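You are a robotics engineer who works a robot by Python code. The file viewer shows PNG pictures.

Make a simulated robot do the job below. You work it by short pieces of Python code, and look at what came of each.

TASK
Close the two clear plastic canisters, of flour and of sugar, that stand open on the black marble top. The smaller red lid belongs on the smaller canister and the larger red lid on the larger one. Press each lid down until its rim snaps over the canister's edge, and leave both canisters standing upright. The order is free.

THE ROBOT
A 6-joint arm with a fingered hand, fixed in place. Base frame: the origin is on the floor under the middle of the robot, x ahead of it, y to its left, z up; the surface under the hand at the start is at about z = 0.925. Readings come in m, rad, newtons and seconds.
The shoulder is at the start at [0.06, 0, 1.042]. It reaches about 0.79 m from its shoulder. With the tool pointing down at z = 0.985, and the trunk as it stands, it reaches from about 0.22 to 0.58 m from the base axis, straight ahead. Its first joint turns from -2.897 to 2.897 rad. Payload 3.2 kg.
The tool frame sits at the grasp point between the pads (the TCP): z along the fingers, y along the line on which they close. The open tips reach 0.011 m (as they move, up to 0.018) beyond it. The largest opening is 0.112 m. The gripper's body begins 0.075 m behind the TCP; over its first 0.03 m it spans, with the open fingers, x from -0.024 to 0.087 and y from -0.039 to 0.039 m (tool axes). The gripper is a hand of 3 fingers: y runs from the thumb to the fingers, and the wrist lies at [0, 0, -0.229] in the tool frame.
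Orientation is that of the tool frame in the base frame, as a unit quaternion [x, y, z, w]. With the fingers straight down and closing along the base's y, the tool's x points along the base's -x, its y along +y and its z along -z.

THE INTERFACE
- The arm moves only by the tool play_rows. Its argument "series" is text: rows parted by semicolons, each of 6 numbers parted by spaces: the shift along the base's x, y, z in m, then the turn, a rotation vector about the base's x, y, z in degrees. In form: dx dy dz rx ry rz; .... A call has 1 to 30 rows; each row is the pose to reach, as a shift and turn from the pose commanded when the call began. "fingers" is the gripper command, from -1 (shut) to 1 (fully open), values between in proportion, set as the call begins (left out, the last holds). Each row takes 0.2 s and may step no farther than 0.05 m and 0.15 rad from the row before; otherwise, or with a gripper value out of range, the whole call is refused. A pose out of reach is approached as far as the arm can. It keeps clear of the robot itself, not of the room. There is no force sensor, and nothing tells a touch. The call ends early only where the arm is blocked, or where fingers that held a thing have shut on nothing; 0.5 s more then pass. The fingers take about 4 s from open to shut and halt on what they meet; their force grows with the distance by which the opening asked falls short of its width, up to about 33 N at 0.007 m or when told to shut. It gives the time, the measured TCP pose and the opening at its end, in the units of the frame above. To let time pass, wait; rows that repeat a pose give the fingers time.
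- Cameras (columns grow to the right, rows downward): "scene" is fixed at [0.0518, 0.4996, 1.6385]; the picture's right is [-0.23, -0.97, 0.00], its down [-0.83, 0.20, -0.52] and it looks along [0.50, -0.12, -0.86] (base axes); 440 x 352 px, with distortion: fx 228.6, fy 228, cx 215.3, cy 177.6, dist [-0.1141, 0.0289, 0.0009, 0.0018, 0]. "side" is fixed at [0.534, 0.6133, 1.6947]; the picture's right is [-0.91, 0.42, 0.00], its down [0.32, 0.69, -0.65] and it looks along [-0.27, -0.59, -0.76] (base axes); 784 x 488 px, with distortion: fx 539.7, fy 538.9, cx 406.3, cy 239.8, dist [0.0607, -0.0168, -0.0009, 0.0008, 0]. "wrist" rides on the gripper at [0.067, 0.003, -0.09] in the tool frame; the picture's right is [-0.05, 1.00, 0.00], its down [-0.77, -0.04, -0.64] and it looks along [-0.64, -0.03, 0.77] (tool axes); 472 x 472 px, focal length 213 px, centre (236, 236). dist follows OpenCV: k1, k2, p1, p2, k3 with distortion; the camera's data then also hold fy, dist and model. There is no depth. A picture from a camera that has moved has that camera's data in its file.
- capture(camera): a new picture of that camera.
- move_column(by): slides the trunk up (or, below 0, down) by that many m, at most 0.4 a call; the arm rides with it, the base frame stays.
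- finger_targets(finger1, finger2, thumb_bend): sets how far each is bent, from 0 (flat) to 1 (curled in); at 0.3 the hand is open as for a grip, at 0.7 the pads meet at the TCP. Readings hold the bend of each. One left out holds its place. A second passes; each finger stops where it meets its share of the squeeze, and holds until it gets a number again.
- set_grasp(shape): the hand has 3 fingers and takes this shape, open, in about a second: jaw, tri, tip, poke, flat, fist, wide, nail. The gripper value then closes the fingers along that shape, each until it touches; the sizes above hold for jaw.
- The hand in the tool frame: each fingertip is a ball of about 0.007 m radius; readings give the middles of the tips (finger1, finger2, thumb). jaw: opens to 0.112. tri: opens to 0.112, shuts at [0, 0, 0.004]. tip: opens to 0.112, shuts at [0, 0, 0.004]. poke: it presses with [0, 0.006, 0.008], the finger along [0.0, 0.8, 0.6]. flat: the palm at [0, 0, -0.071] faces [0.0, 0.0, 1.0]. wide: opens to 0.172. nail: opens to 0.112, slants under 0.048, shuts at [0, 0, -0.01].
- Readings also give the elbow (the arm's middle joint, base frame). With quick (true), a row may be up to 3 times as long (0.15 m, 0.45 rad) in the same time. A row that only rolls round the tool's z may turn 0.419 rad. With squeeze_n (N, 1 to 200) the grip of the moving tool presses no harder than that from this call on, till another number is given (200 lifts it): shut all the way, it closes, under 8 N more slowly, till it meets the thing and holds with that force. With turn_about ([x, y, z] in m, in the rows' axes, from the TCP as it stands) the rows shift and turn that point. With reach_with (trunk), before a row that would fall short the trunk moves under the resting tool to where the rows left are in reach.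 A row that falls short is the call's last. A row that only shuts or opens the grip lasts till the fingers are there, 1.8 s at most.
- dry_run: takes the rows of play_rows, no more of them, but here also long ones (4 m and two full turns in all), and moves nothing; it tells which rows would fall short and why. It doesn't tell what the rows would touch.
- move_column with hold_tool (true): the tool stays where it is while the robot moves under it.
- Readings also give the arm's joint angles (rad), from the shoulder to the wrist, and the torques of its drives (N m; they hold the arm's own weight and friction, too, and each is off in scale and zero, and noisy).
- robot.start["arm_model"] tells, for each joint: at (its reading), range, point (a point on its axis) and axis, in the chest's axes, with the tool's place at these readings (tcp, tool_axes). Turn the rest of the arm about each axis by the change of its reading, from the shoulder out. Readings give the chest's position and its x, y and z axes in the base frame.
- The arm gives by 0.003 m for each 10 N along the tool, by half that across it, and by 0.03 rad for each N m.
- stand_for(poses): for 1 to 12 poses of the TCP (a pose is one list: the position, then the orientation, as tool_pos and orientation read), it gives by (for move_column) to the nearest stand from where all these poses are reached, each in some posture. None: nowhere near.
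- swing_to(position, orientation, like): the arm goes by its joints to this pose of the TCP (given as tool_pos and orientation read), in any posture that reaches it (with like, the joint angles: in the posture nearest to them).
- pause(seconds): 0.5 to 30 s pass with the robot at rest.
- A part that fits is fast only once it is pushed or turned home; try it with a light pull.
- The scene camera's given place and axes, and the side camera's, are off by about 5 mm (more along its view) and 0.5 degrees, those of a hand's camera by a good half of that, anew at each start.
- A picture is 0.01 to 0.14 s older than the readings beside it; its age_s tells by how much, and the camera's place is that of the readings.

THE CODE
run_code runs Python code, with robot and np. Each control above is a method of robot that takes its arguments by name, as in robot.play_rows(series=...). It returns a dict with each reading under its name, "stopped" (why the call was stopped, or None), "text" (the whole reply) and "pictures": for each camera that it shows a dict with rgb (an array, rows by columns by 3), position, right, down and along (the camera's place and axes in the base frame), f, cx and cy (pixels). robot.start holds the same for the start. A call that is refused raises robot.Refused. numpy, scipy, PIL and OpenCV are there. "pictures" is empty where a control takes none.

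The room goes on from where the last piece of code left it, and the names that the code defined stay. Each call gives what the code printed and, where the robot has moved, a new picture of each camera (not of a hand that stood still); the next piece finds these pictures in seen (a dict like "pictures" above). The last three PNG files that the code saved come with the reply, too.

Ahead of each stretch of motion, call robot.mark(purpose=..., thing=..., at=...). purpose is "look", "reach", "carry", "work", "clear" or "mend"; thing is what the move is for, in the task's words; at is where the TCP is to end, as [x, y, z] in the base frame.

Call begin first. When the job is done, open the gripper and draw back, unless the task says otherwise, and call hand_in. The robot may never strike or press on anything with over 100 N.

Request:
begin()

```text
The code runs in /workdir/runs/start0.
time: 0.0
tool_pos: [0.2991, 0.1647, 1.23]
orientation: [0.001, 1.0, 0.001, 0.0]
finger_gap: 0.1121
shape: jaw
bend: [0.3, 0.3, 0.3]
fingertips: [[0.0097, 0.0619, 0.0048], [-0.01, 0.0616, 0.0048], [-0.0003, -0.0629, 0.0046]]
joint angles: [-0.599, 0.084, 0.0, 1.119, -0.997, 2.519, -1.969]
joint torques: [-0.34, -6.21, -0.16, -4.0, -0.01, -0.08, 0.02]
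elbow: [0.1071, 0.0334, 1.3314]
trunk travel left (down, up): [-0.525, 0.065]
chest position: [-0.0006, 0.0009, 1.0408]
chest axes: [[1.0, -0.0002, 0.0], [0.0002, 1.0, -0.0001], [0.0, 0.0001, 1.0]]
at 0 s; pictures: scene, wrist, side
```

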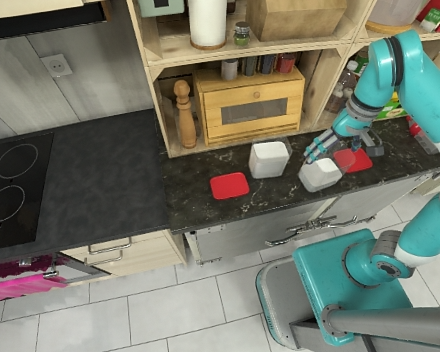

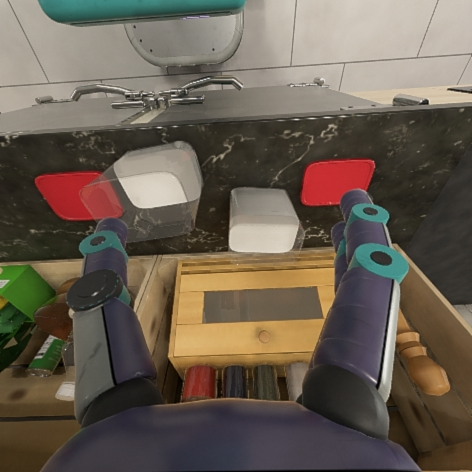

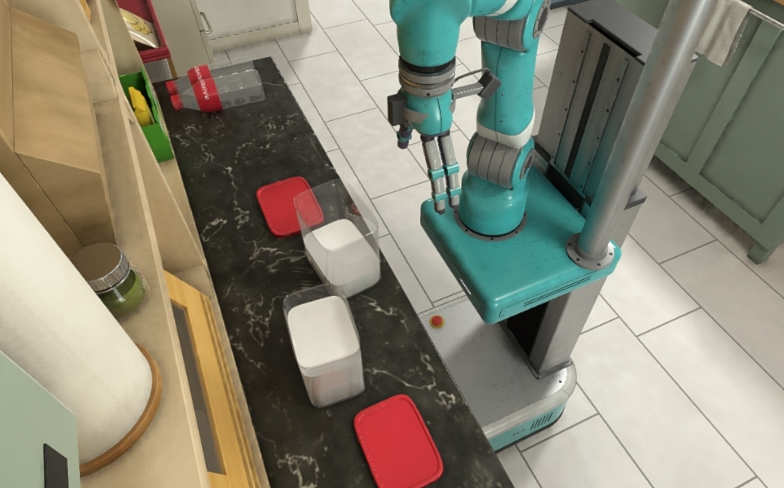

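```python
from PIL import Image
import cv2
S=robot.start
print({k:v for k,v in S.items() if k not in('pictures','text')})
for k,p in S['pictures'].items():
    print(k,{a:b for a,b in p.items() if a!='rgb'})
def crop(p,box,s,name):
    im=Image.fromarray(np.asarray(p['rgb']).astype(np.uint8)).crop(box)
    im=im.resize((im.width*s,im.height*s),Image.BICUBIC); im.save(name)
P=S['pictures']
crop(P['side'],(240,160,460,488),4,'a.png')
crop(P['scene'],(195,120,390,215),6,'b.png')
crop(P['wrist'],(20,120,400,270),3,'c.png')
```

```text
{'stopped': None, 'time': 0.0, 'tool_pos': [0.2991, 0.1647, 1.23], 'orientation': [0.001, 1.0, 0.001, 0.0], 'finger_gap': 0.1121, 'shape': 'jaw', 'bend': [0.3, 0.3, 0.3], 'fingertips': [[0.0097, 0.0619, 0.0048], [-0.01, 0.0616, 0.0048], [-0.0003, -0.0629, 0.0046]], 'joint angles': [-0.599, 0.084, 0.0, 1.119, -0.997, 2.519, -1.969], 'joint torques': [-0.34, -6.21, -0.16, -4.0, -0.01, -0.08, 0.02], 'elbow': [0.1071, 0.0334, 1.3314], 'trunk travel left (down, up)': [-0.525, 0.065], 'chest position': [-0.0006, 0.0009, 1.0408], 'chest axes': [[1.0, -0.0002, 0.0], [0.0002, 1.0, -0.0001], [0.0, 0.0001, 1.0]], 'arm_model': {'at': [-0.59882, 0.08343, 0.0, 1.11858, -0.99728, 2.51921, -1.96891], 'range': [[-2.86234, 2.86234], [-1.46608, 2.05949], [0.0, 0.0], [0.03491, 2.56563], [-2.86234, 2.86234], [-2.86234, 2.86234], [-3.00197, 3.00197]], 'point': [[0.06, -0.0001, -0.1522], [0.06, -0.0001, 0.0001], [0.0662, 0.0041, 0.0885], [0.1083, 0.0328, 0.292], [0.1626, 0.0698, 0.3537], [0.2995, 0.1632, 0.4178], [0.2995, 0.1634, 0.3478]], 'axis': [[0.0, 0.0001, -1.0], [-0.5636, 0.826, 0.0001], [0.0, 0.0, 0.0], [-0.5636, 0.826, 0.0001], [0.7705, 0.5257, 0.3606], [0.3372, 0.7989, -0.4981], [0.0002, 0.0025, -1.0]], 'slides': [False, False, False, False, False, False,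 False], 'tcp': [0.2995, 0.1638, 0.1891], 'tool_axes': [[-1.0, 0.0017, -0.0002], [0.0017, 1.0, 0.0025], [0.0002, 0.0025, -1.0]]}}
scene {'position': array([0.0518, 0.4996, 1.6385]), 'right': array([-0.2299, -0.9732,  0.    ]), 'down': array([-0.8325,  0.1966, -0.5179]), 'along': array([ 0.5041, -0.1191, -0.8554]), 'f': 228.6, 'cx': 215.3, 'cy': 177.6, 'fy': 228.0, 'dist': array([-0.1141,  0.0289,  0.0009,  0.0018,  0.    ]), 'model': 'radial', 'age_s': 0.078}
wrist {'position': array([0.2307, 0.1675, 1.3225]), 'right': array([0.0477, 0.9988, 0.0016]), 'down': array([ 0.7699, -0.0378,  0.637 ]), 'along': array([ 0.6363, -0.0291, -0.7709]), 'f': 212.8, 'cx': 236.0, 'cy': 236.0, 'age_s': 0.028}
side {'position': array([0.534 , 0.6133, 1.6947]), 'right': array([-0.9083,  0.4184,  0.    ]), 'down': array([ 0.3171,  0.6885, -0.6523]), 'along': array([-0.2729, -0.5924, -0.758 ]), 'f': 539.7, 'cx': 406.3, 'cy': 239.8, 'fy': 538.9, 'dist': array([ 0.0607, -0.0168, -0.0009,  0.0008,  0.    ]), 'model': 'radial', 'age_s': 0.039}
at 0 s; pictures: a.png, b.png, c.png
```

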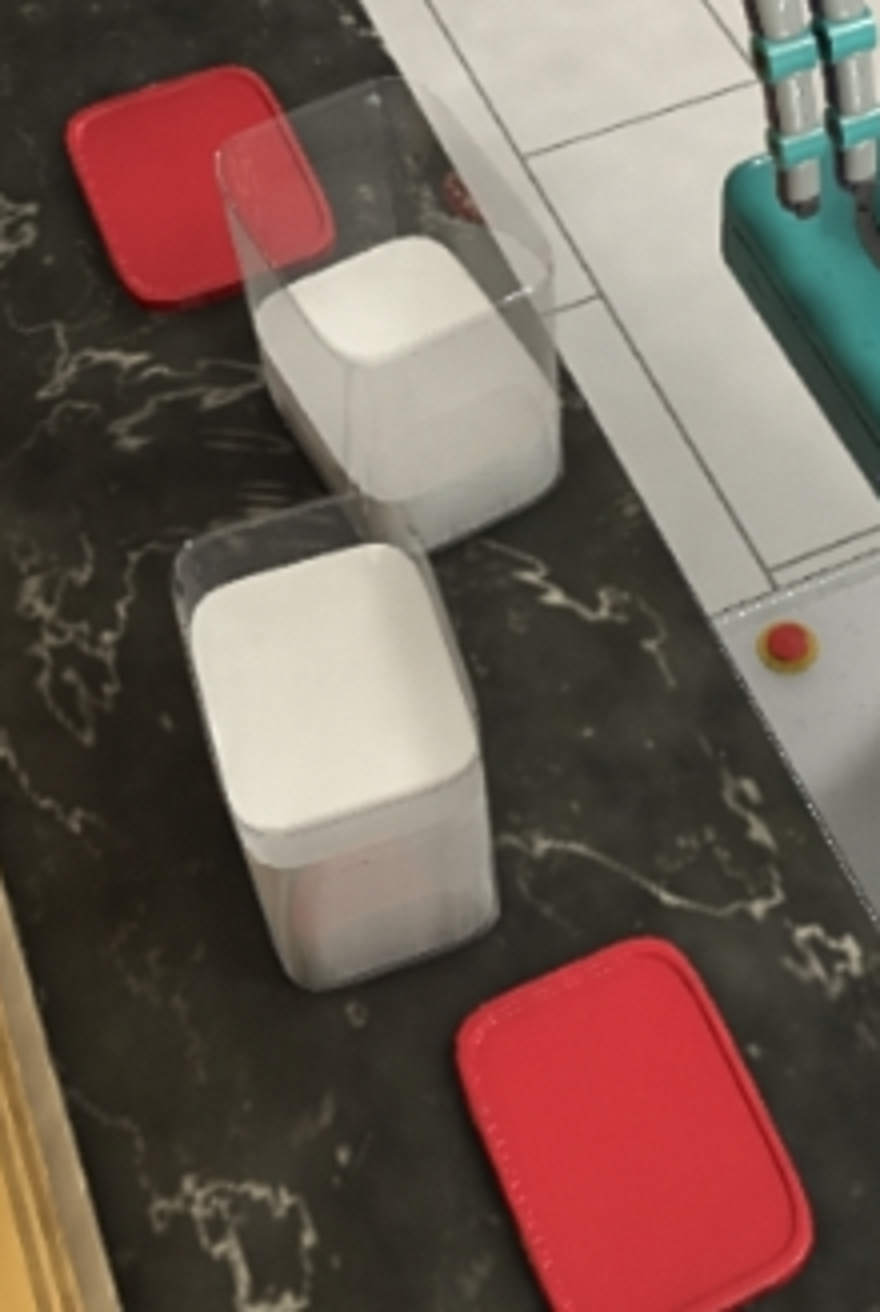

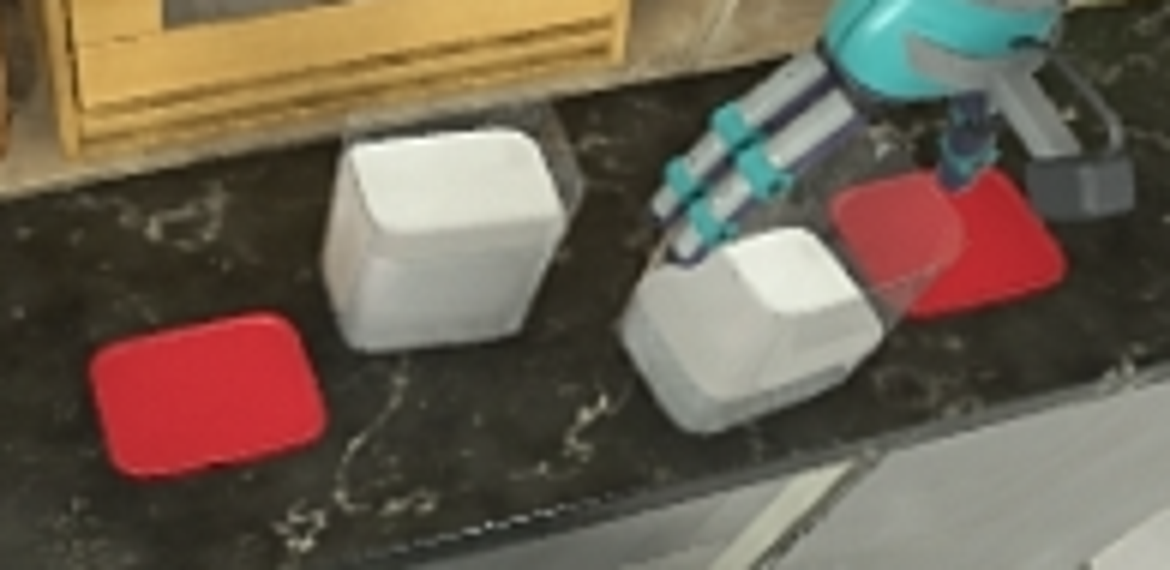

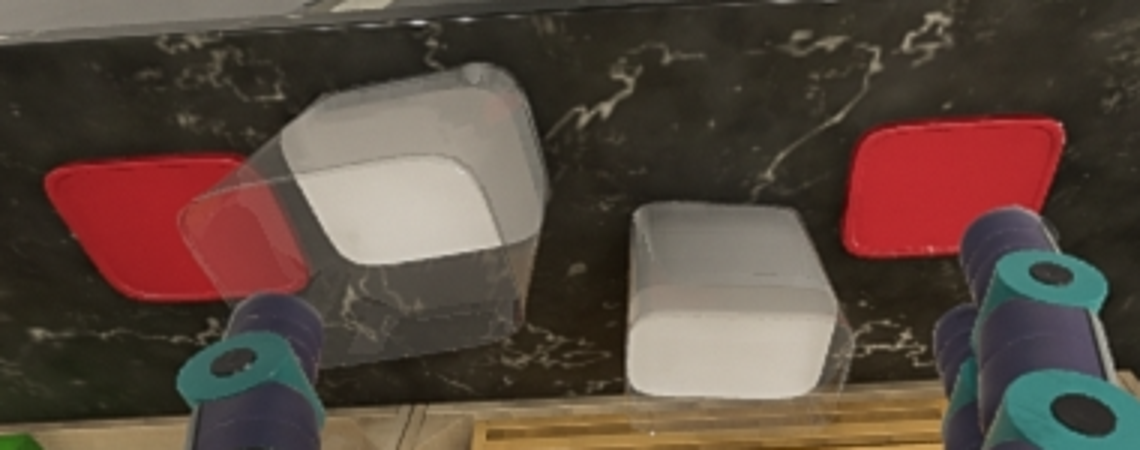

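```python
from scipy.spatial.transform import Rotation as R
from scipy import optimize, ndimage
def proj(p,X):
    X=np.asarray(X,float); d=X-p['position']
    x=d@p['right']; y=d@p['down']; z=d@p['along']
    x=x/z;y=y/z
    if 'dist' in p:
        k1,k2,p1,p2,k3=p['dist']; r2=x*x+y*y
        f=1+k1*r2+k2*r2**2+k3*r2**3
        x,y=x*f+2*p1*x*y+p2*(r2+2*x*x), y*f+p1*(r2+2*y*y)+2*p2*x*y
    return np.stack([p['f']*x+p['cx'],p.get('fy',p['f'])*y+p['cy']],-1)
def ray(p,uv):
    uv=np.asarray(uv,float).reshape(-1,2)
    K=np.array([[p['f'],0,p['cx']],[0,p.get('fy',p['f']),p['cy']],[0,0,1]])
    n=cv2.undistortPointsIter(uv[:,None,:],K,np.asarray(p.get('dist',np.zeros(5)),float),None,None,(3,50,1e-9))[:,0,:]
    d=n[:,:1]*p['right']+n[:,1:]*p['down']+p['along']
    return d/np.linalg.norm(d,axis=1,keepdims=True)
def onz(p,uv,z):
    d=ray(p,uv); t=(z-p['position'][2])/d[:,2]
    return p['position']+d*t[:,None]
def ortho(p,z,xr,yr,res=0.0005):
    xs=np.arange(xr[1],xr[0],-res); ys=np.arange(yr[1],yr[0],-res)
    Xg,Yg=np.meshgrid(xs,ys,indexing='ij')
    uv=proj(p,np.stack([Xg,Yg,np.full_like(Xg,z)],-1)).astype(np.float32)
    im=cv2.remap(np.asarray(p['rgb']).astype(np.uint8),uv[...,0],uv[...,1],cv2.INTER_CUBIC)
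    return im
def grid(im,xr,yr,res,step=0.05):
    im=im.copy()
    for x in np.arange(np.ceil(xr[0]/step)*step,xr[1],step):
        r=int(round((xr[1]-x)/res)); cv2.line(im,(0,r),(im.shape[1],r),(0,255,255),1); cv2.putText(im,'%.2f'%x,(2,r-2),0,0.4,(255,255,0),1)
    for y in np.arange(np.ceil(yr[0]/step)*step,yr[1],step):
        c=int(round((yr[1]-y)/res)); cv2.line(im,(c,0),(c,im.shape[0]),(0,255,255),1); cv2.putText(im,'%.2f'%y,(c+2,12),0,0.4,(255,255,0),1)
    return im
xr=(0.28,0.68);yr=(-0.3,0.55)
for k,n in zip(['side','scene','wrist'],'abc'):
    Image.fromarray(grid(ortho(P[k],0.93,xr,yr,0.0007),xr,yr,0.0007)).save(n+'.png')
```

```text
at 0 s; pictures: a.png, b.png, c.png
```

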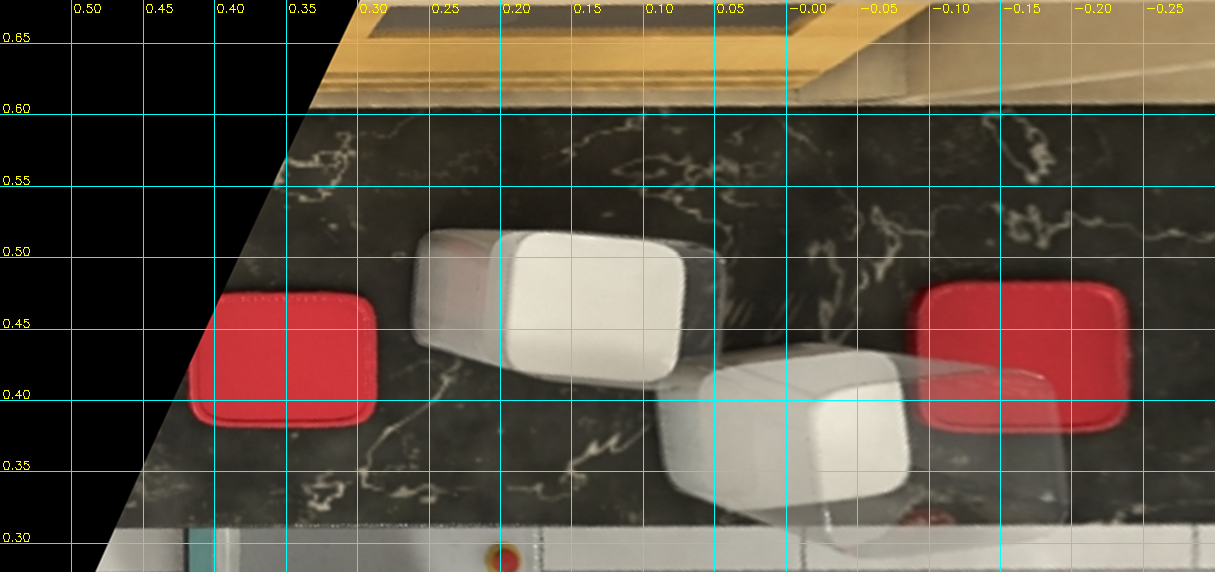

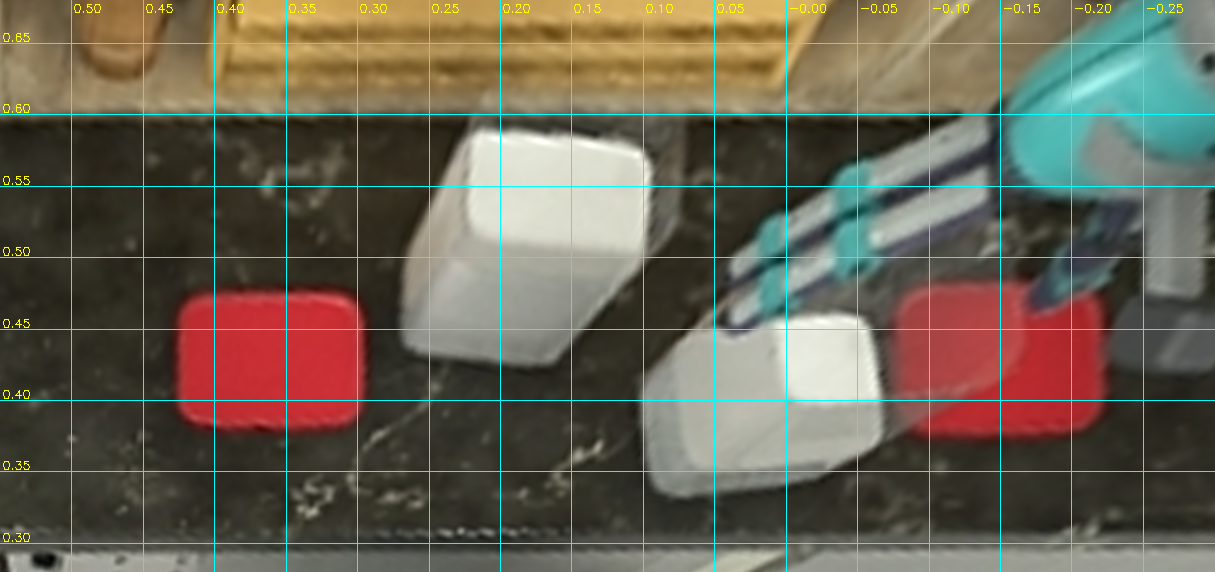

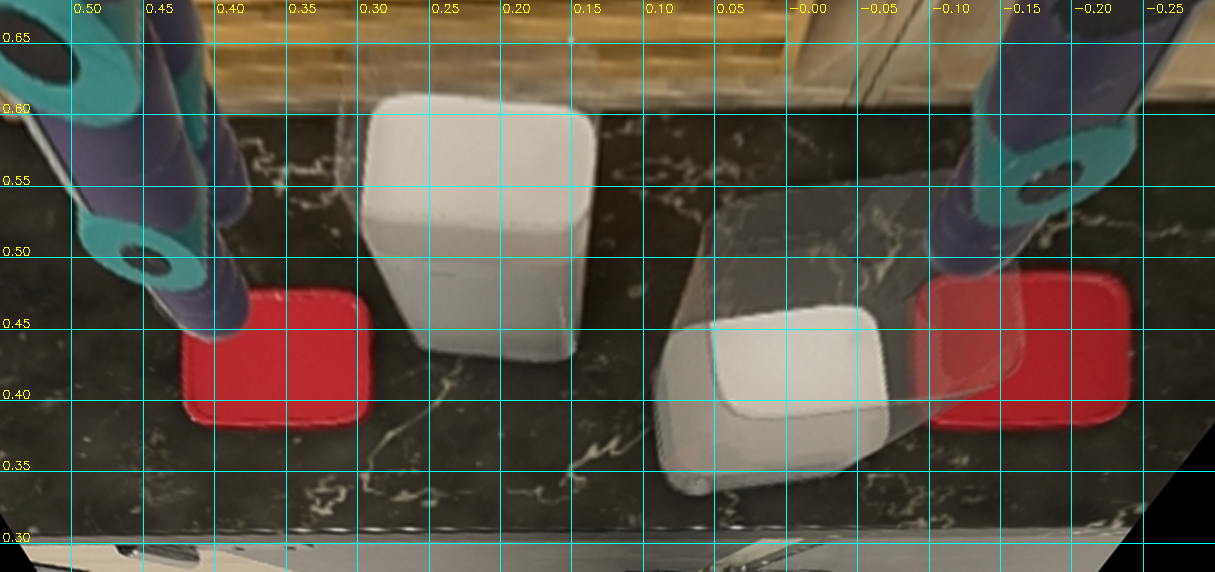

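```python
def rrect(cx,cy,yaw,w,l,r,z,n=10):
    # w along x, l along y (before yaw)
    pts=[]
    for i,(sx,sy) in enumerate([(1,1),(-1,1),(-1,-1),(1,-1)]):
        for a in np.linspace(i*np.pi/2,(i+1)*np.pi/2,n):
            pts.append([sx*(w/2-r)+r*np.cos(a),sy*(l/2-r)+r*np.sin(a)])
    pts=np.array(pts); c,s=np.cos(yaw),np.sin(yaw)
    return np.c_[cx+c*pts[:,0]-s*pts[:,1],cy+s*pts[:,0]+c*pts[:,1],np.full(len(pts),z)]
def show(p,box,s,curves=(),gamma=1.0,name=None):
    a=np.asarray(p['rgb']).astype(np.float32)[box[1]:box[3],box[0]:box[2]]
    a=cv2.resize(a,None,fx=s,fy=s,interpolation=cv2.INTER_CUBIC)
    a=(np.clip(a/255,0,1)**gamma*255).astype(np.uint8).copy()
    for C in curves:
        uv=(proj(p,C)-np.array(box[:2])+0.5)*s-0.5
        cv2.polylines(a,[np.round(uv*16).astype(np.int32)],True,(0,255,0),1,cv2.LINE_AA,4)
    if name: Image.fromarray(a).save(name)
    return a
r=robot.capture(camera='side'); print(r.keys()); 
d=r['pictures']['side']['rgb'].astype(float)-P['side']['rgb']; print(d.std())
def avg(cam,n=8):
    ps=[robot.capture(camera=cam)['pictures'][cam] for _ in range(n)]
    p=dict(ps[-1]); p['rgb']=np.mean([q['rgb'].astype(np.float32) for q in ps],0); return p
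A0={c:avg(c) for c in ['side','scene','wrist']}
print(A0['wrist']['position'],A0['wrist']['along'])
cs=[rrect(.474,.205,np.radians(-4),.088,.124,.02,1.07),rrect(.39,.027,np.radians(9),.099,.14,.02,1.09)]
show(A0['side'],(270,170,400,420),5,cs,0.7,'a.png');show(A0['scene'],(235,130,355,200),9,cs,0.7,'b.png');show(A0['wrist'],(70,130,320,280),5,cs,0.7,'c.png');
```

```text
dict_keys(['stopped', 'text', 'taken', 'pictures'])
1.1040062702466757
[0.2307 0.1675 1.3225] [ 0.6363 -0.0291 -0.7709]
at 0 s; pictures: a.png, b.png, c.png
```

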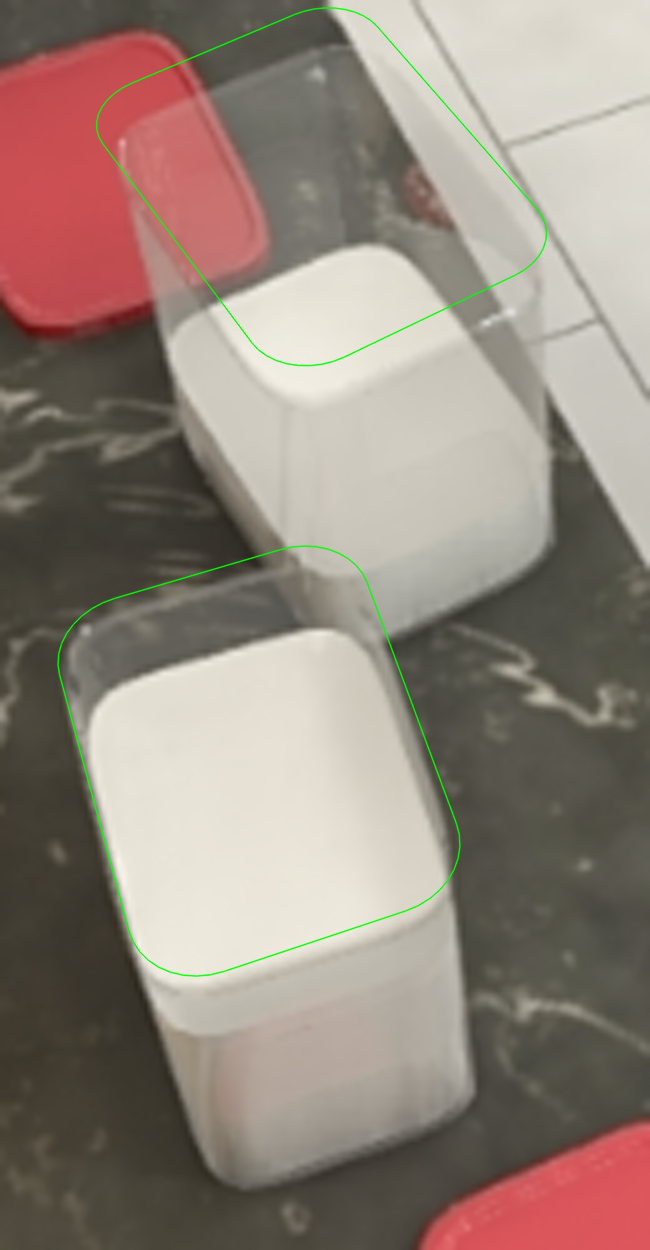

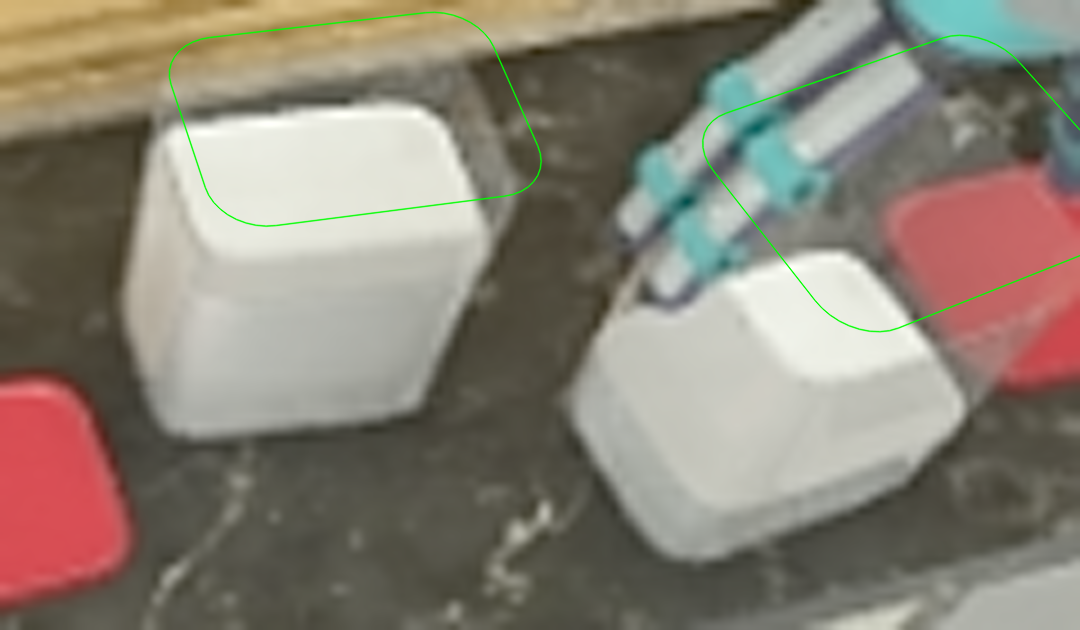

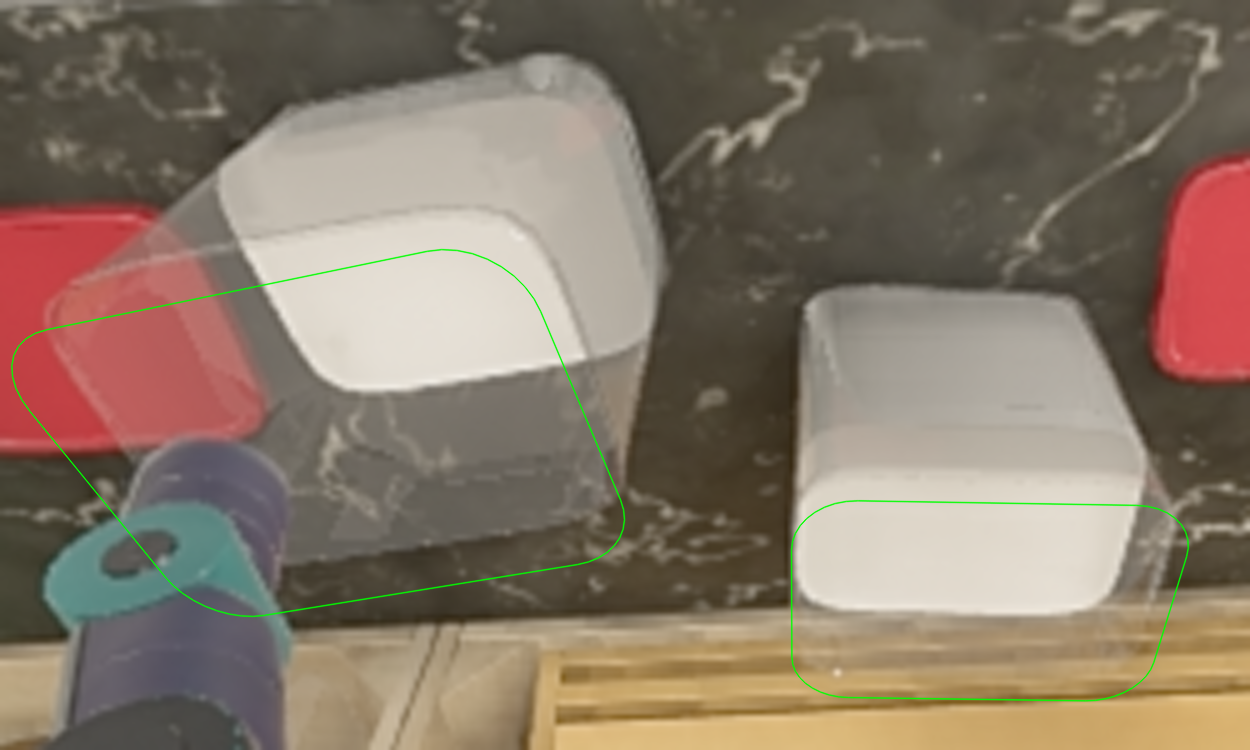

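```python
def gray(im): return cv2.cvtColor(im.astype(np.uint8),cv2.COLOR_RGB2GRAY).astype(np.float32)
def match(pa,pb,pts,z=0.925,half=0.018,srch=0.022,res=0.0005,blur=1.5):
    out=[]
    for (x,y) in pts:
        a=gray(ortho(pa,z,(x-half,x+half),(y-half,y+half),res))
        h=half+srch
        b=gray(ortho(pb,z,(x-h,x+h),(y-h,y+h),res))
        a=cv2.GaussianBlur(a,(0,0),blur);b=cv2.GaussianBlur(b,(0,0),blur)
        m=cv2.matchTemplate(b,a,cv2.TM_CCOEFF_NORMED)
        _,mx,_,(c,r)=cv2.minMaxLoc(m)
        if 0<r<m.shape[0]-1 and 0<c<m.shape[1]-1:
            dr=0.5*(m[r-1,c]-m[r+1,c])/(m[r-1,c]-2*m[r,c]+m[r+1,c]); dc=0.5*(m[r,c-1]-m[r,c+1])/(m[r,c-1]-2*m[r,c]+m[r,c+1])
        else: dr=dc=0;mx=0
        dx=srch-(r+dr)*res; dy=srch-(c+dc)*res
        out.append((x,y,dx,dy,mx))
    return np.array(out)
feats=[(0.337,0.325),(0.337,0.255),(0.362,0.135),(0.345,0.15),(0.41,0.24),(0.37,0.285),(0.565,0.32),(0.555,0.335),(0.335,-0.19),(0.52,-0.18),(0.57,-0.175),(0.56,0.07),(0.515,-0.07),(0.51,-0.28),(0.335,0.40),(0.5,-0.025)]
np.set_printoptions(precision=4,suppress=True,linewidth=160)
m1=match(A0['side'],A0['wrist'],feats); m2=match(A0['side'],A0['scene'],feats,blur=2.5)
print(np.c_[m1,m2[:,2:]])
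xr=(0.28,0.64);yr=(-0.45,0.6)
for k,n in zip(['side','scene','wrist'],'abc'):
    im=ortho(A0[k],0.925,xr,yr,0.0007); im=((im/255.)**0.7*255).astype(np.uint8)
    Image.fromarray(grid(im,xr,yr,0.0007)).save(n+'.png')
```

```text
[[ 0.337   0.325  -0.0005  0.0025  0.9955 -0.0004  0.0087  0.9655]
 [ 0.337   0.255  -0.      0.0027  0.9953 -0.0003  0.0094  0.9712]
 [ 0.362   0.135   0.0006  0.0029  0.9927 -0.0011  0.011   0.9716]
 [ 0.345   0.15    0.0006  0.0029  0.9937 -0.0013  0.0109  0.964 ]
 [ 0.41    0.24    0.0001  0.0027  0.9883 -0.0018  0.0097  0.9374]
 [ 0.37    0.285  -0.0001  0.0024  0.7891  0.0004  0.0083  0.8131]
 [ 0.565   0.32   -0.0006  0.0024  0.7925 -0.0029  0.0083  0.8939]
 [ 0.555   0.335  -0.0004  0.0027  0.8397 -0.0024  0.0078  0.7904]
 [ 0.335  -0.19    0.0184  0.0063  0.5106  0.0093  0.0106  0.5434]
 [ 0.52   -0.18    0.0167  0.018   0.5058 -0.0034  0.0153  0.6743]
 [ 0.57   -0.175   0.0145 -0.0133  0.3339  0.022   0.0115  0.    ]
 [ 0.56    0.07    0.0022  0.0021  0.9609  0.0195 -0.022   0.    ]
 [ 0.515  -0.07    0.0033  0.0009  0.897  -0.022  -0.022   0.    ]
 [ 0.51   -0.28    0.0056 -0.0017  0.9215 -0.0024 -0.0146  0.2391]
 [ 0.335   0.4    -0.0007  0.0021  0.8674  0.0002  0.0075  0.9662]
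 [ 0.5    -0.025   0.0015  0.0015  0.8537 -0.0126  0.0153  0.3769]]
at 0 s; pictures: a.png, b.png, c.png
```

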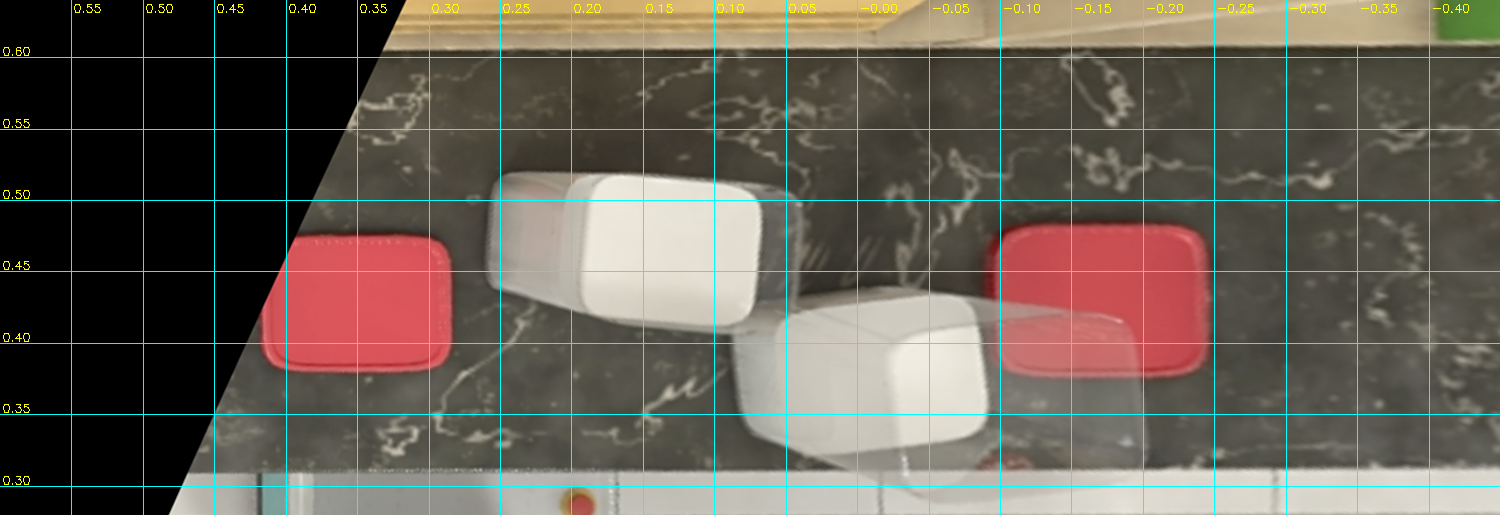

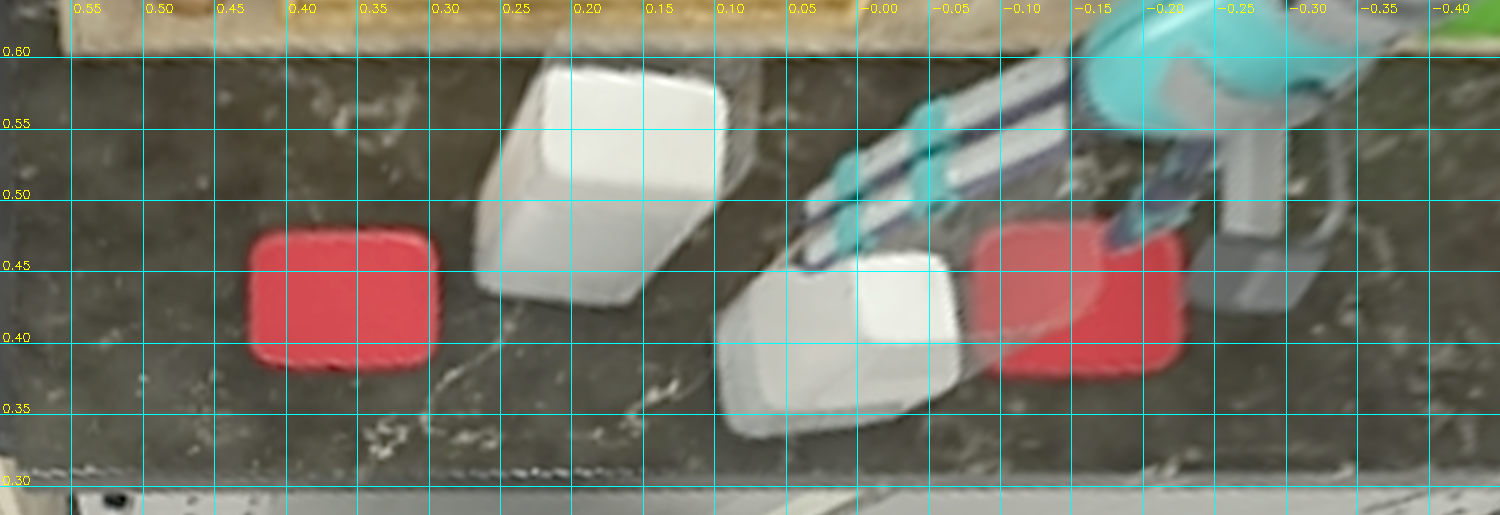

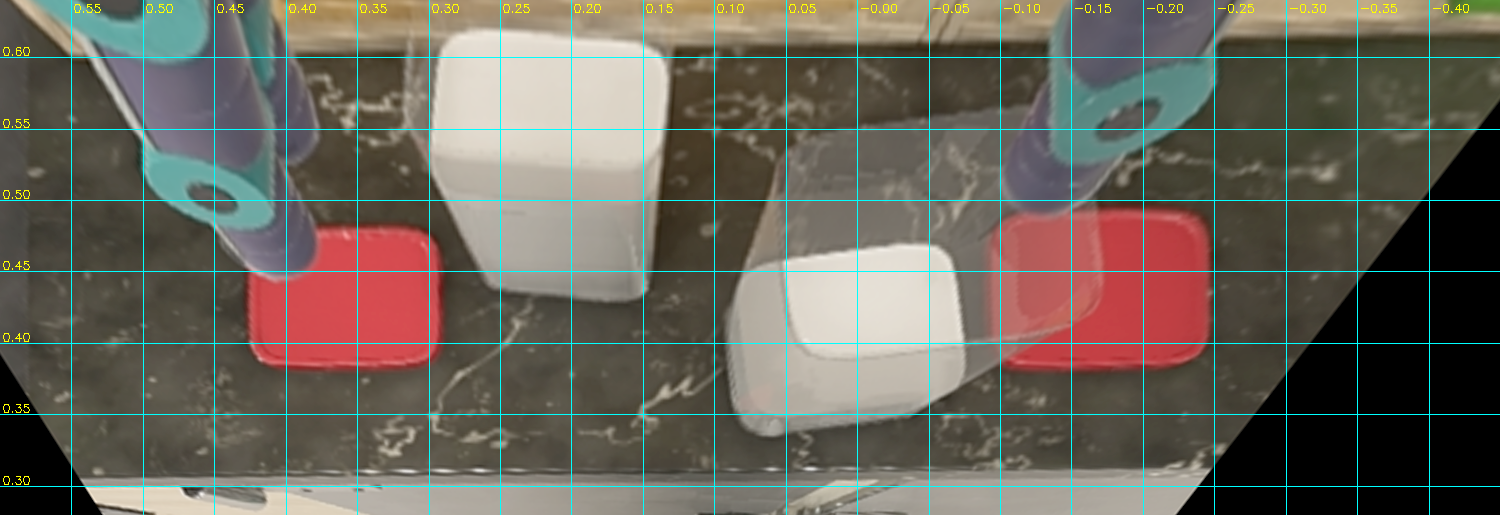

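```python
def quat(yawdeg): return (R.from_euler('z',yawdeg,degrees=True)*R.from_quat([0,1,0,0])).as_quat()
poses=[[.428,.358,.935,*quat(-90)],[.428,.358,1.04,*quat(-90)],[.44,.33,1.10,*quat(-90)],[.474,.207,1.06,*quat(-94)],[.474,.207,1.12,*quat(-94)],[.433,-.16,.935,*quat(-90)],[.433,-.16,1.12,*quat(-90)],[.39,.027,1.08,*quat(-81)],[.39,.027,1.2,*quat(-81)]]
poses=[[float(v) for v in p] for p in poses]
print(robot.stand_for(poses=poses)['text'])
print(robot.dry_run(series="0.129 0.193 -0.15 0 0 -90; 0.129 0.193 -0.295 0 0 -90; 0.129 0.193 -0.13 0 0 -90;0.175 0.042 -0.13 0 0 -94;0.175 0.042 -0.175 0 0 -94;0.175 0.042 -0.1 0 0 -94;0.134 -0.325 -0.1 0 0 -90;0.134 -0.325 -0.295 0 0 -90;0.134 -0.325 -0.1 0 0 -90;0.09 -0.138 -0.1 0 0 -81;0.09 -0.138 -0.16 0 0 -81")['text'])
```

```text
by: None
would fall short: row 1, 3, 4 (row 1: the arm is stretched; short by 0.033 m and 0.192 rad; another posture of the arm reaches the last pose; with reach_with the robot looks for a place from which the rows are in reach)
fingertips at the last pose, as now bent (base frame): [[0.449, 0.045, 1.066], [0.452, 0.026, 1.066], [0.327, 0.016, 1.067]]
at 0 s; pictures: scene, wrist, side
```

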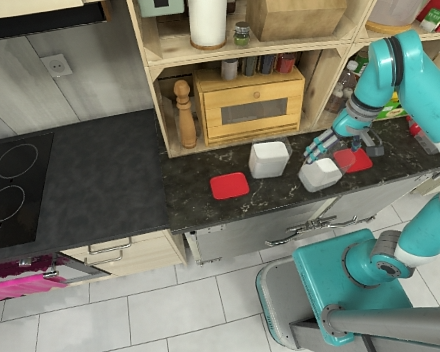

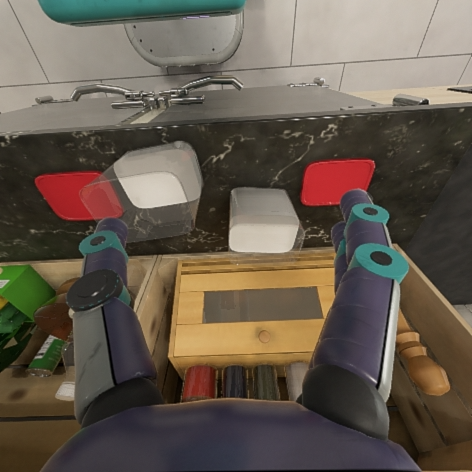

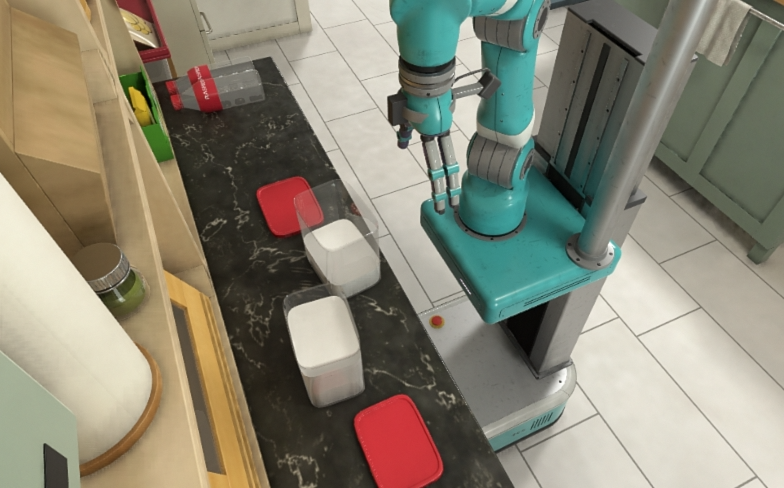

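```python
M=S['arm_model']; q0=np.array(M['at']); PT=np.array(M['point']); AX=np.array(M['axis']); RG=np.array(M['range'])
T0=np.array(M['tool_axes']).T; C0=np.array(S['chest position'])
act=[0,1,3,4,5,6]
def fk(q,chest=C0,full=False):
    Rm=np.eye(3);t=np.zeros(3);pts=[];axs=[]
    for i in range(7):
        pts.append(Rm@PT[i]+t+chest);axs.append(Rm@AX[i])
        if i==2: continue
        Ri=R.from_rotvec(AX[i]/np.linalg.norm(AX[i])*(q[i]-q0[i])).as_matrix()
        t=t+Rm@(PT[i]-Ri@PT[i]); Rm=Rm@Ri
    p=Rm@np.array(M['tcp'])+t+chest
    if full: return p,Rm@T0,np.array(pts),np.array(axs)
    return p,Rm@T0
def jac(q,chest=C0):
    p,_,pts,axs=fk(q,chest,True)
    return np.array([np.r_[np.cross(axs[i],p-pts[i]),axs[i]] for i in act]).T
def ik(pos,qt,qi,chest=C0):
    q=np.array(qi,float);Rt=R.from_quat(qt).as_matrix()
    for it in range(200):
        p,Rm=fk(q,chest); e=np.r_[pos-p,R.from_matrix(Rt@Rm.T).as_rotvec()]
        if np.linalg.norm(e)<1e-5:break
        J=jac(q,chest); dq=J.T@np.linalg.solve(J@J.T+1e-5*np.eye(6),e)
        q[act]+=dq*min(1,0.15/np.abs(dq).max())
    return q,np.linalg.norm(e)
for dz in (0,0.06):
    ch=C0+[0,0,dz]; print(dz)
    for p in poses:
        q,e=ik(np.array(p[:3]),p[3:],q0,ch); print(np.array(p[:3]),q.round(2),round(e,4), round(np.linalg.svd(jac(q,ch))[1][-1],3))
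for p in poses: print(robot.stand_for(poses=[p])['text'])
```

```text
0
[0.428 0.358 0.935] [-0.77  0.9   0.    0.94 -0.46  1.56  0.31] 0.0 0.067
[0.428 0.358 1.04 ] [-0.77  1.04  0.    0.24 -0.89  2.36 -0.12] 0.0004 0.0
[0.44 0.33 1.1 ] [-0.71  0.99  0.    0.13 -0.99  2.58 -0.28] 0.0832 0.007
[0.474 0.207 1.06 ] [-0.46  0.63  0.    0.96 -0.6   1.88 -0.07] 0.0 0.066
[0.474 0.207 1.12 ] [-0.46  0.74  0.    0.51 -0.92  2.41 -0.39] 0.0 0.02
[ 0.433 -0.16   0.935] [ 0.41  0.5   0.    1.67 -0.31  1.14 -0.72] 0.0 0.13
[ 0.433 -0.16   1.12 ] [ 0.41  0.41  0.    1.1  -0.66  2.   -1.07] 0.0 0.076
[0.39  0.027 1.08 ] [-0.08  0.12  0.    1.66 -0.49  1.62 -0.56] 0.0 0.124
[0.39  0.027 1.2  ] [-0.08  0.19  0.    1.1  -0.87  2.34 -0.95] 0.0 0.063
0.06
[0.428 0.358 0.935] [-0.77  0.96  0.    1.04 -0.38  1.34  0.39] 0.0 0.078
[0.428 0.358 1.04 ] [-0.77  0.88  0.    0.79 -0.55  1.76  0.22] 0.0 0.053
[0.44 0.33 1.1 ] [-0.71  0.87  0.    0.6  -0.7   2.07  0.01] 0.0 0.032
[0.474 0.207 1.06 ] [-0.46  0.63  0.    1.19 -0.47  1.58  0.07] 0.0 0.089
[0.474 0.207 1.12 ] [-0.46  0.63  0.    0.96 -0.6   1.88 -0.07] 0.0 0.066
[ 0.433 -0.16   0.935] [ 0.41  0.61  0.    1.74 -0.24  0.92 -0.65] 0.0 0.136
[ 0.433 -0.16   1.12 ] [ 0.41  0.39  0.    1.36 -0.5   1.67 -0.91] 0.0 0.102
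[0.39  0.027 1.08 ] [-0.08  0.16  0.    1.84 -0.38  1.34 -0.46] 0.0 0.138
[0.39  0.027 1.2  ] [-0.08  0.13  0.    1.43 -0.63  1.94 -0.71] 0.0 0.101
by: 0.0
by: None
by: None
by: 0.0
by: None
by: 0.0
by: 0.0
by: 0.0
by: 0.0
at 0 s; pictures: scene, wrist, side
```

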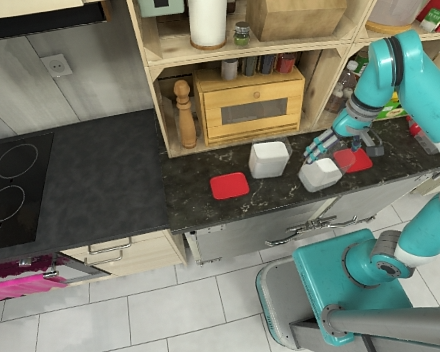

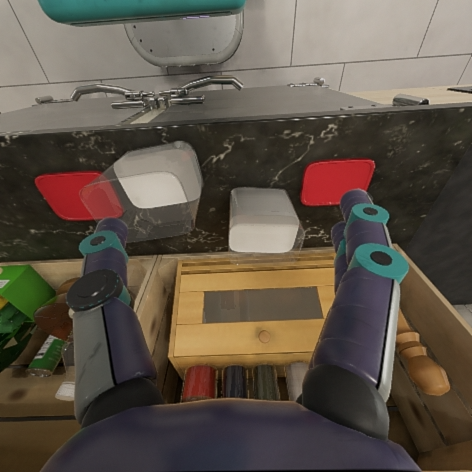

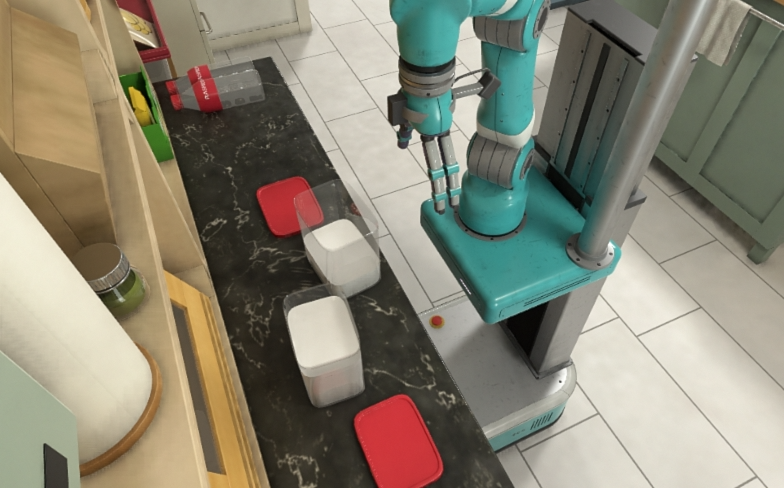

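```python
from scipy.interpolate import CubicSpline, PchipInterpolator
cmd={'p':np.array([0.2991,0.1647,1.23]),'R':R.from_quat([0.001,1,0.001,0])}
last={}
def rep(r):
    global last
    last=r
    Rm=R.from_quat(r['orientation'])
    e=(Rm*R.from_quat([0,1,0,0]).inv()).as_euler('zyx',degrees=True)
    print('t',r['time'],'stopped',r['stopped'],'pos',r['tool_pos'],'yaw,ry,rx',e.round(2),'gap',r['finger_gap'],'\n  tips',r['fingertips'],'\n  tq',r['joint torques'],'chest',r['chest position'],'cmd',cmd['p'])
def rows_for(wps,v=0.035,w=0.12,n=None,ease=True):
    # wps: list of (pos, Rotation)
    Ps=[cmd['p']]+[np.array(a,float) for a,_ in wps]
    Vs=[np.zeros(3)]+[(b*cmd['R'].inv()).as_rotvec() for _,b in wps]
    d=[max(np.linalg.norm(Ps[i+1]-Ps[i])/v,np.linalg.norm(Vs[i+1]-Vs[i])/w,1e-3) for i in range(len(wps))]
    s=np.r_[0,np.cumsum(d)]
    f=PchipInterpolator(s,np.c_[np.array(Ps)-cmd['p'],np.degrees(Vs)])
    if n is None: n=int(np.ceil(s[-1]*(1.25 if ease else 1)))
    u=np.arange(1,n+1)/n
    if ease: u=0.5*u+0.5*(3*u**2-2*u**3)
    return f(u*s[-1])
def ser(rows): return '; '.join(' '.join('%.5f'%x for x in r) for r in rows)
def go(wps,v=0.035,w=0.12,n=None,ease=True,hold=0,**kw):
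    rows=rows_for(wps,v,w,n,ease)
    if hold: rows=np.r_[rows,np.repeat(rows[-1:],hold,0)]
    r=robot.play_rows(series=ser(rows),**kw)
    cmd['p']=np.array(wps[-1][0],float);cmd['R']=wps[-1][1]
    rep(r)
    if r['stopped']: print(r['text'])
    return r
def Y(y): return R.from_quat(quat(y))
W=[]  # wrist views
def wview(r,n=6):
    p=avg('wrist',n); p['tp']=np.array(r['tool_pos']); p['tR']=R.from_quat(r['orientation']).as_matrix(); p['tips']=np.array(r['fingertips']); p['q']=np.array(r['joint angles']);p['chest']=np.array(r['chest position']); p['cmd']=(cmd['p'].copy(),cmd['R']); W.append(p); return p
wview(S)
robot.mark(purpose='reach',thing='smaller red lid',at=[0.428,0.358,0.94])
r=robot.move_column(by=0.06,hold_tool=True); rep(r)
wps=[((0.395,0.305,1.13),Y(-90))]
print(robot.dry_run(series=ser(rows_for(wps)))['text'])
print(robot.dry_run(series=ser(rows_for(wps+[((0.428,0.358,1.0),Y(-90))])))['text'])
```

```text
t 1.3 stopped None pos [0.2991, 0.165, 1.2296] yaw,ry,rx [-0.11 -0.    0.11] gap 0.1121 
  tips [[0.0097, 0.0619, 0.0048], [-0.01, 0.0616, 0.0048], [-0.0003, -0.0629, 0.0046]] 
  tq [-0.3, -6.02, -0.1, -4.65, -0.09, 0.02, -0.01] chest [-0.0002, 0.0003, 1.0985] cmd [0.2991 0.1647 1.23  ]
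every row is in reach
fingertips at the last pose, as now bent (base frame): [[0.457, 0.314, 1.126], [0.457, 0.294, 1.126], [0.332, 0.304, 1.127]]
every row is in reach
fingertips at the last pose, as now bent (base frame): [[0.49, 0.367, 0.996], [0.49, 0.347, 0.996], [0.365, 0.357, 0.997]]
at 1 s; pictures: scene, wrist, side
```

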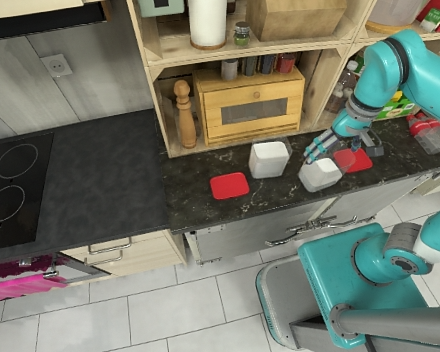

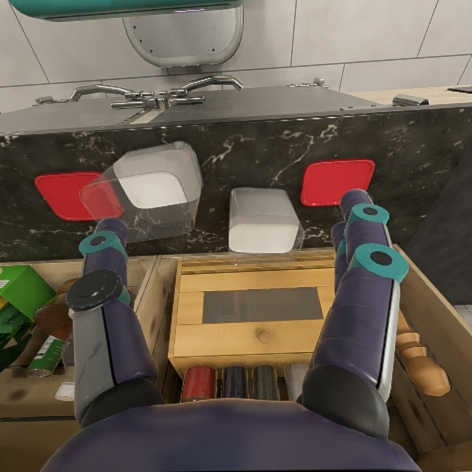

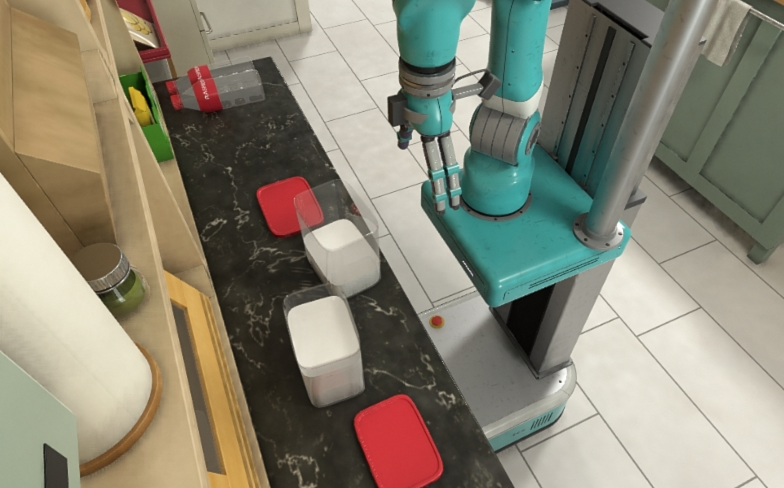

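```python
r=go([((0.405,0.32,1.11),Y(-90))])
w1=wview(r); A1={c:avg(c) for c in ['side','scene']}; A1['r']=r
show(w1,(0,0,472,472),2,(),0.8,'a.png');
```

```text
t 5.2 stopped None pos [0.4045, 0.3202, 1.1112] yaw,ry,rx [-90.16   0.08  -0.08] gap 0.1121 
  tips [[0.0097, 0.0619, 0.0048], [-0.01, 0.0616, 0.0048], [-0.0003, -0.0629, 0.0046]] 
  tq [-0.46, -12.07, -0.22, -4.93, 0.03, -0.14, 0.0] chest [0.0001, 0.001, 1.0988] cmd [0.405 0.32  1.11 ]
at 5 s; pictures: scene, wrist, side, a.png
```

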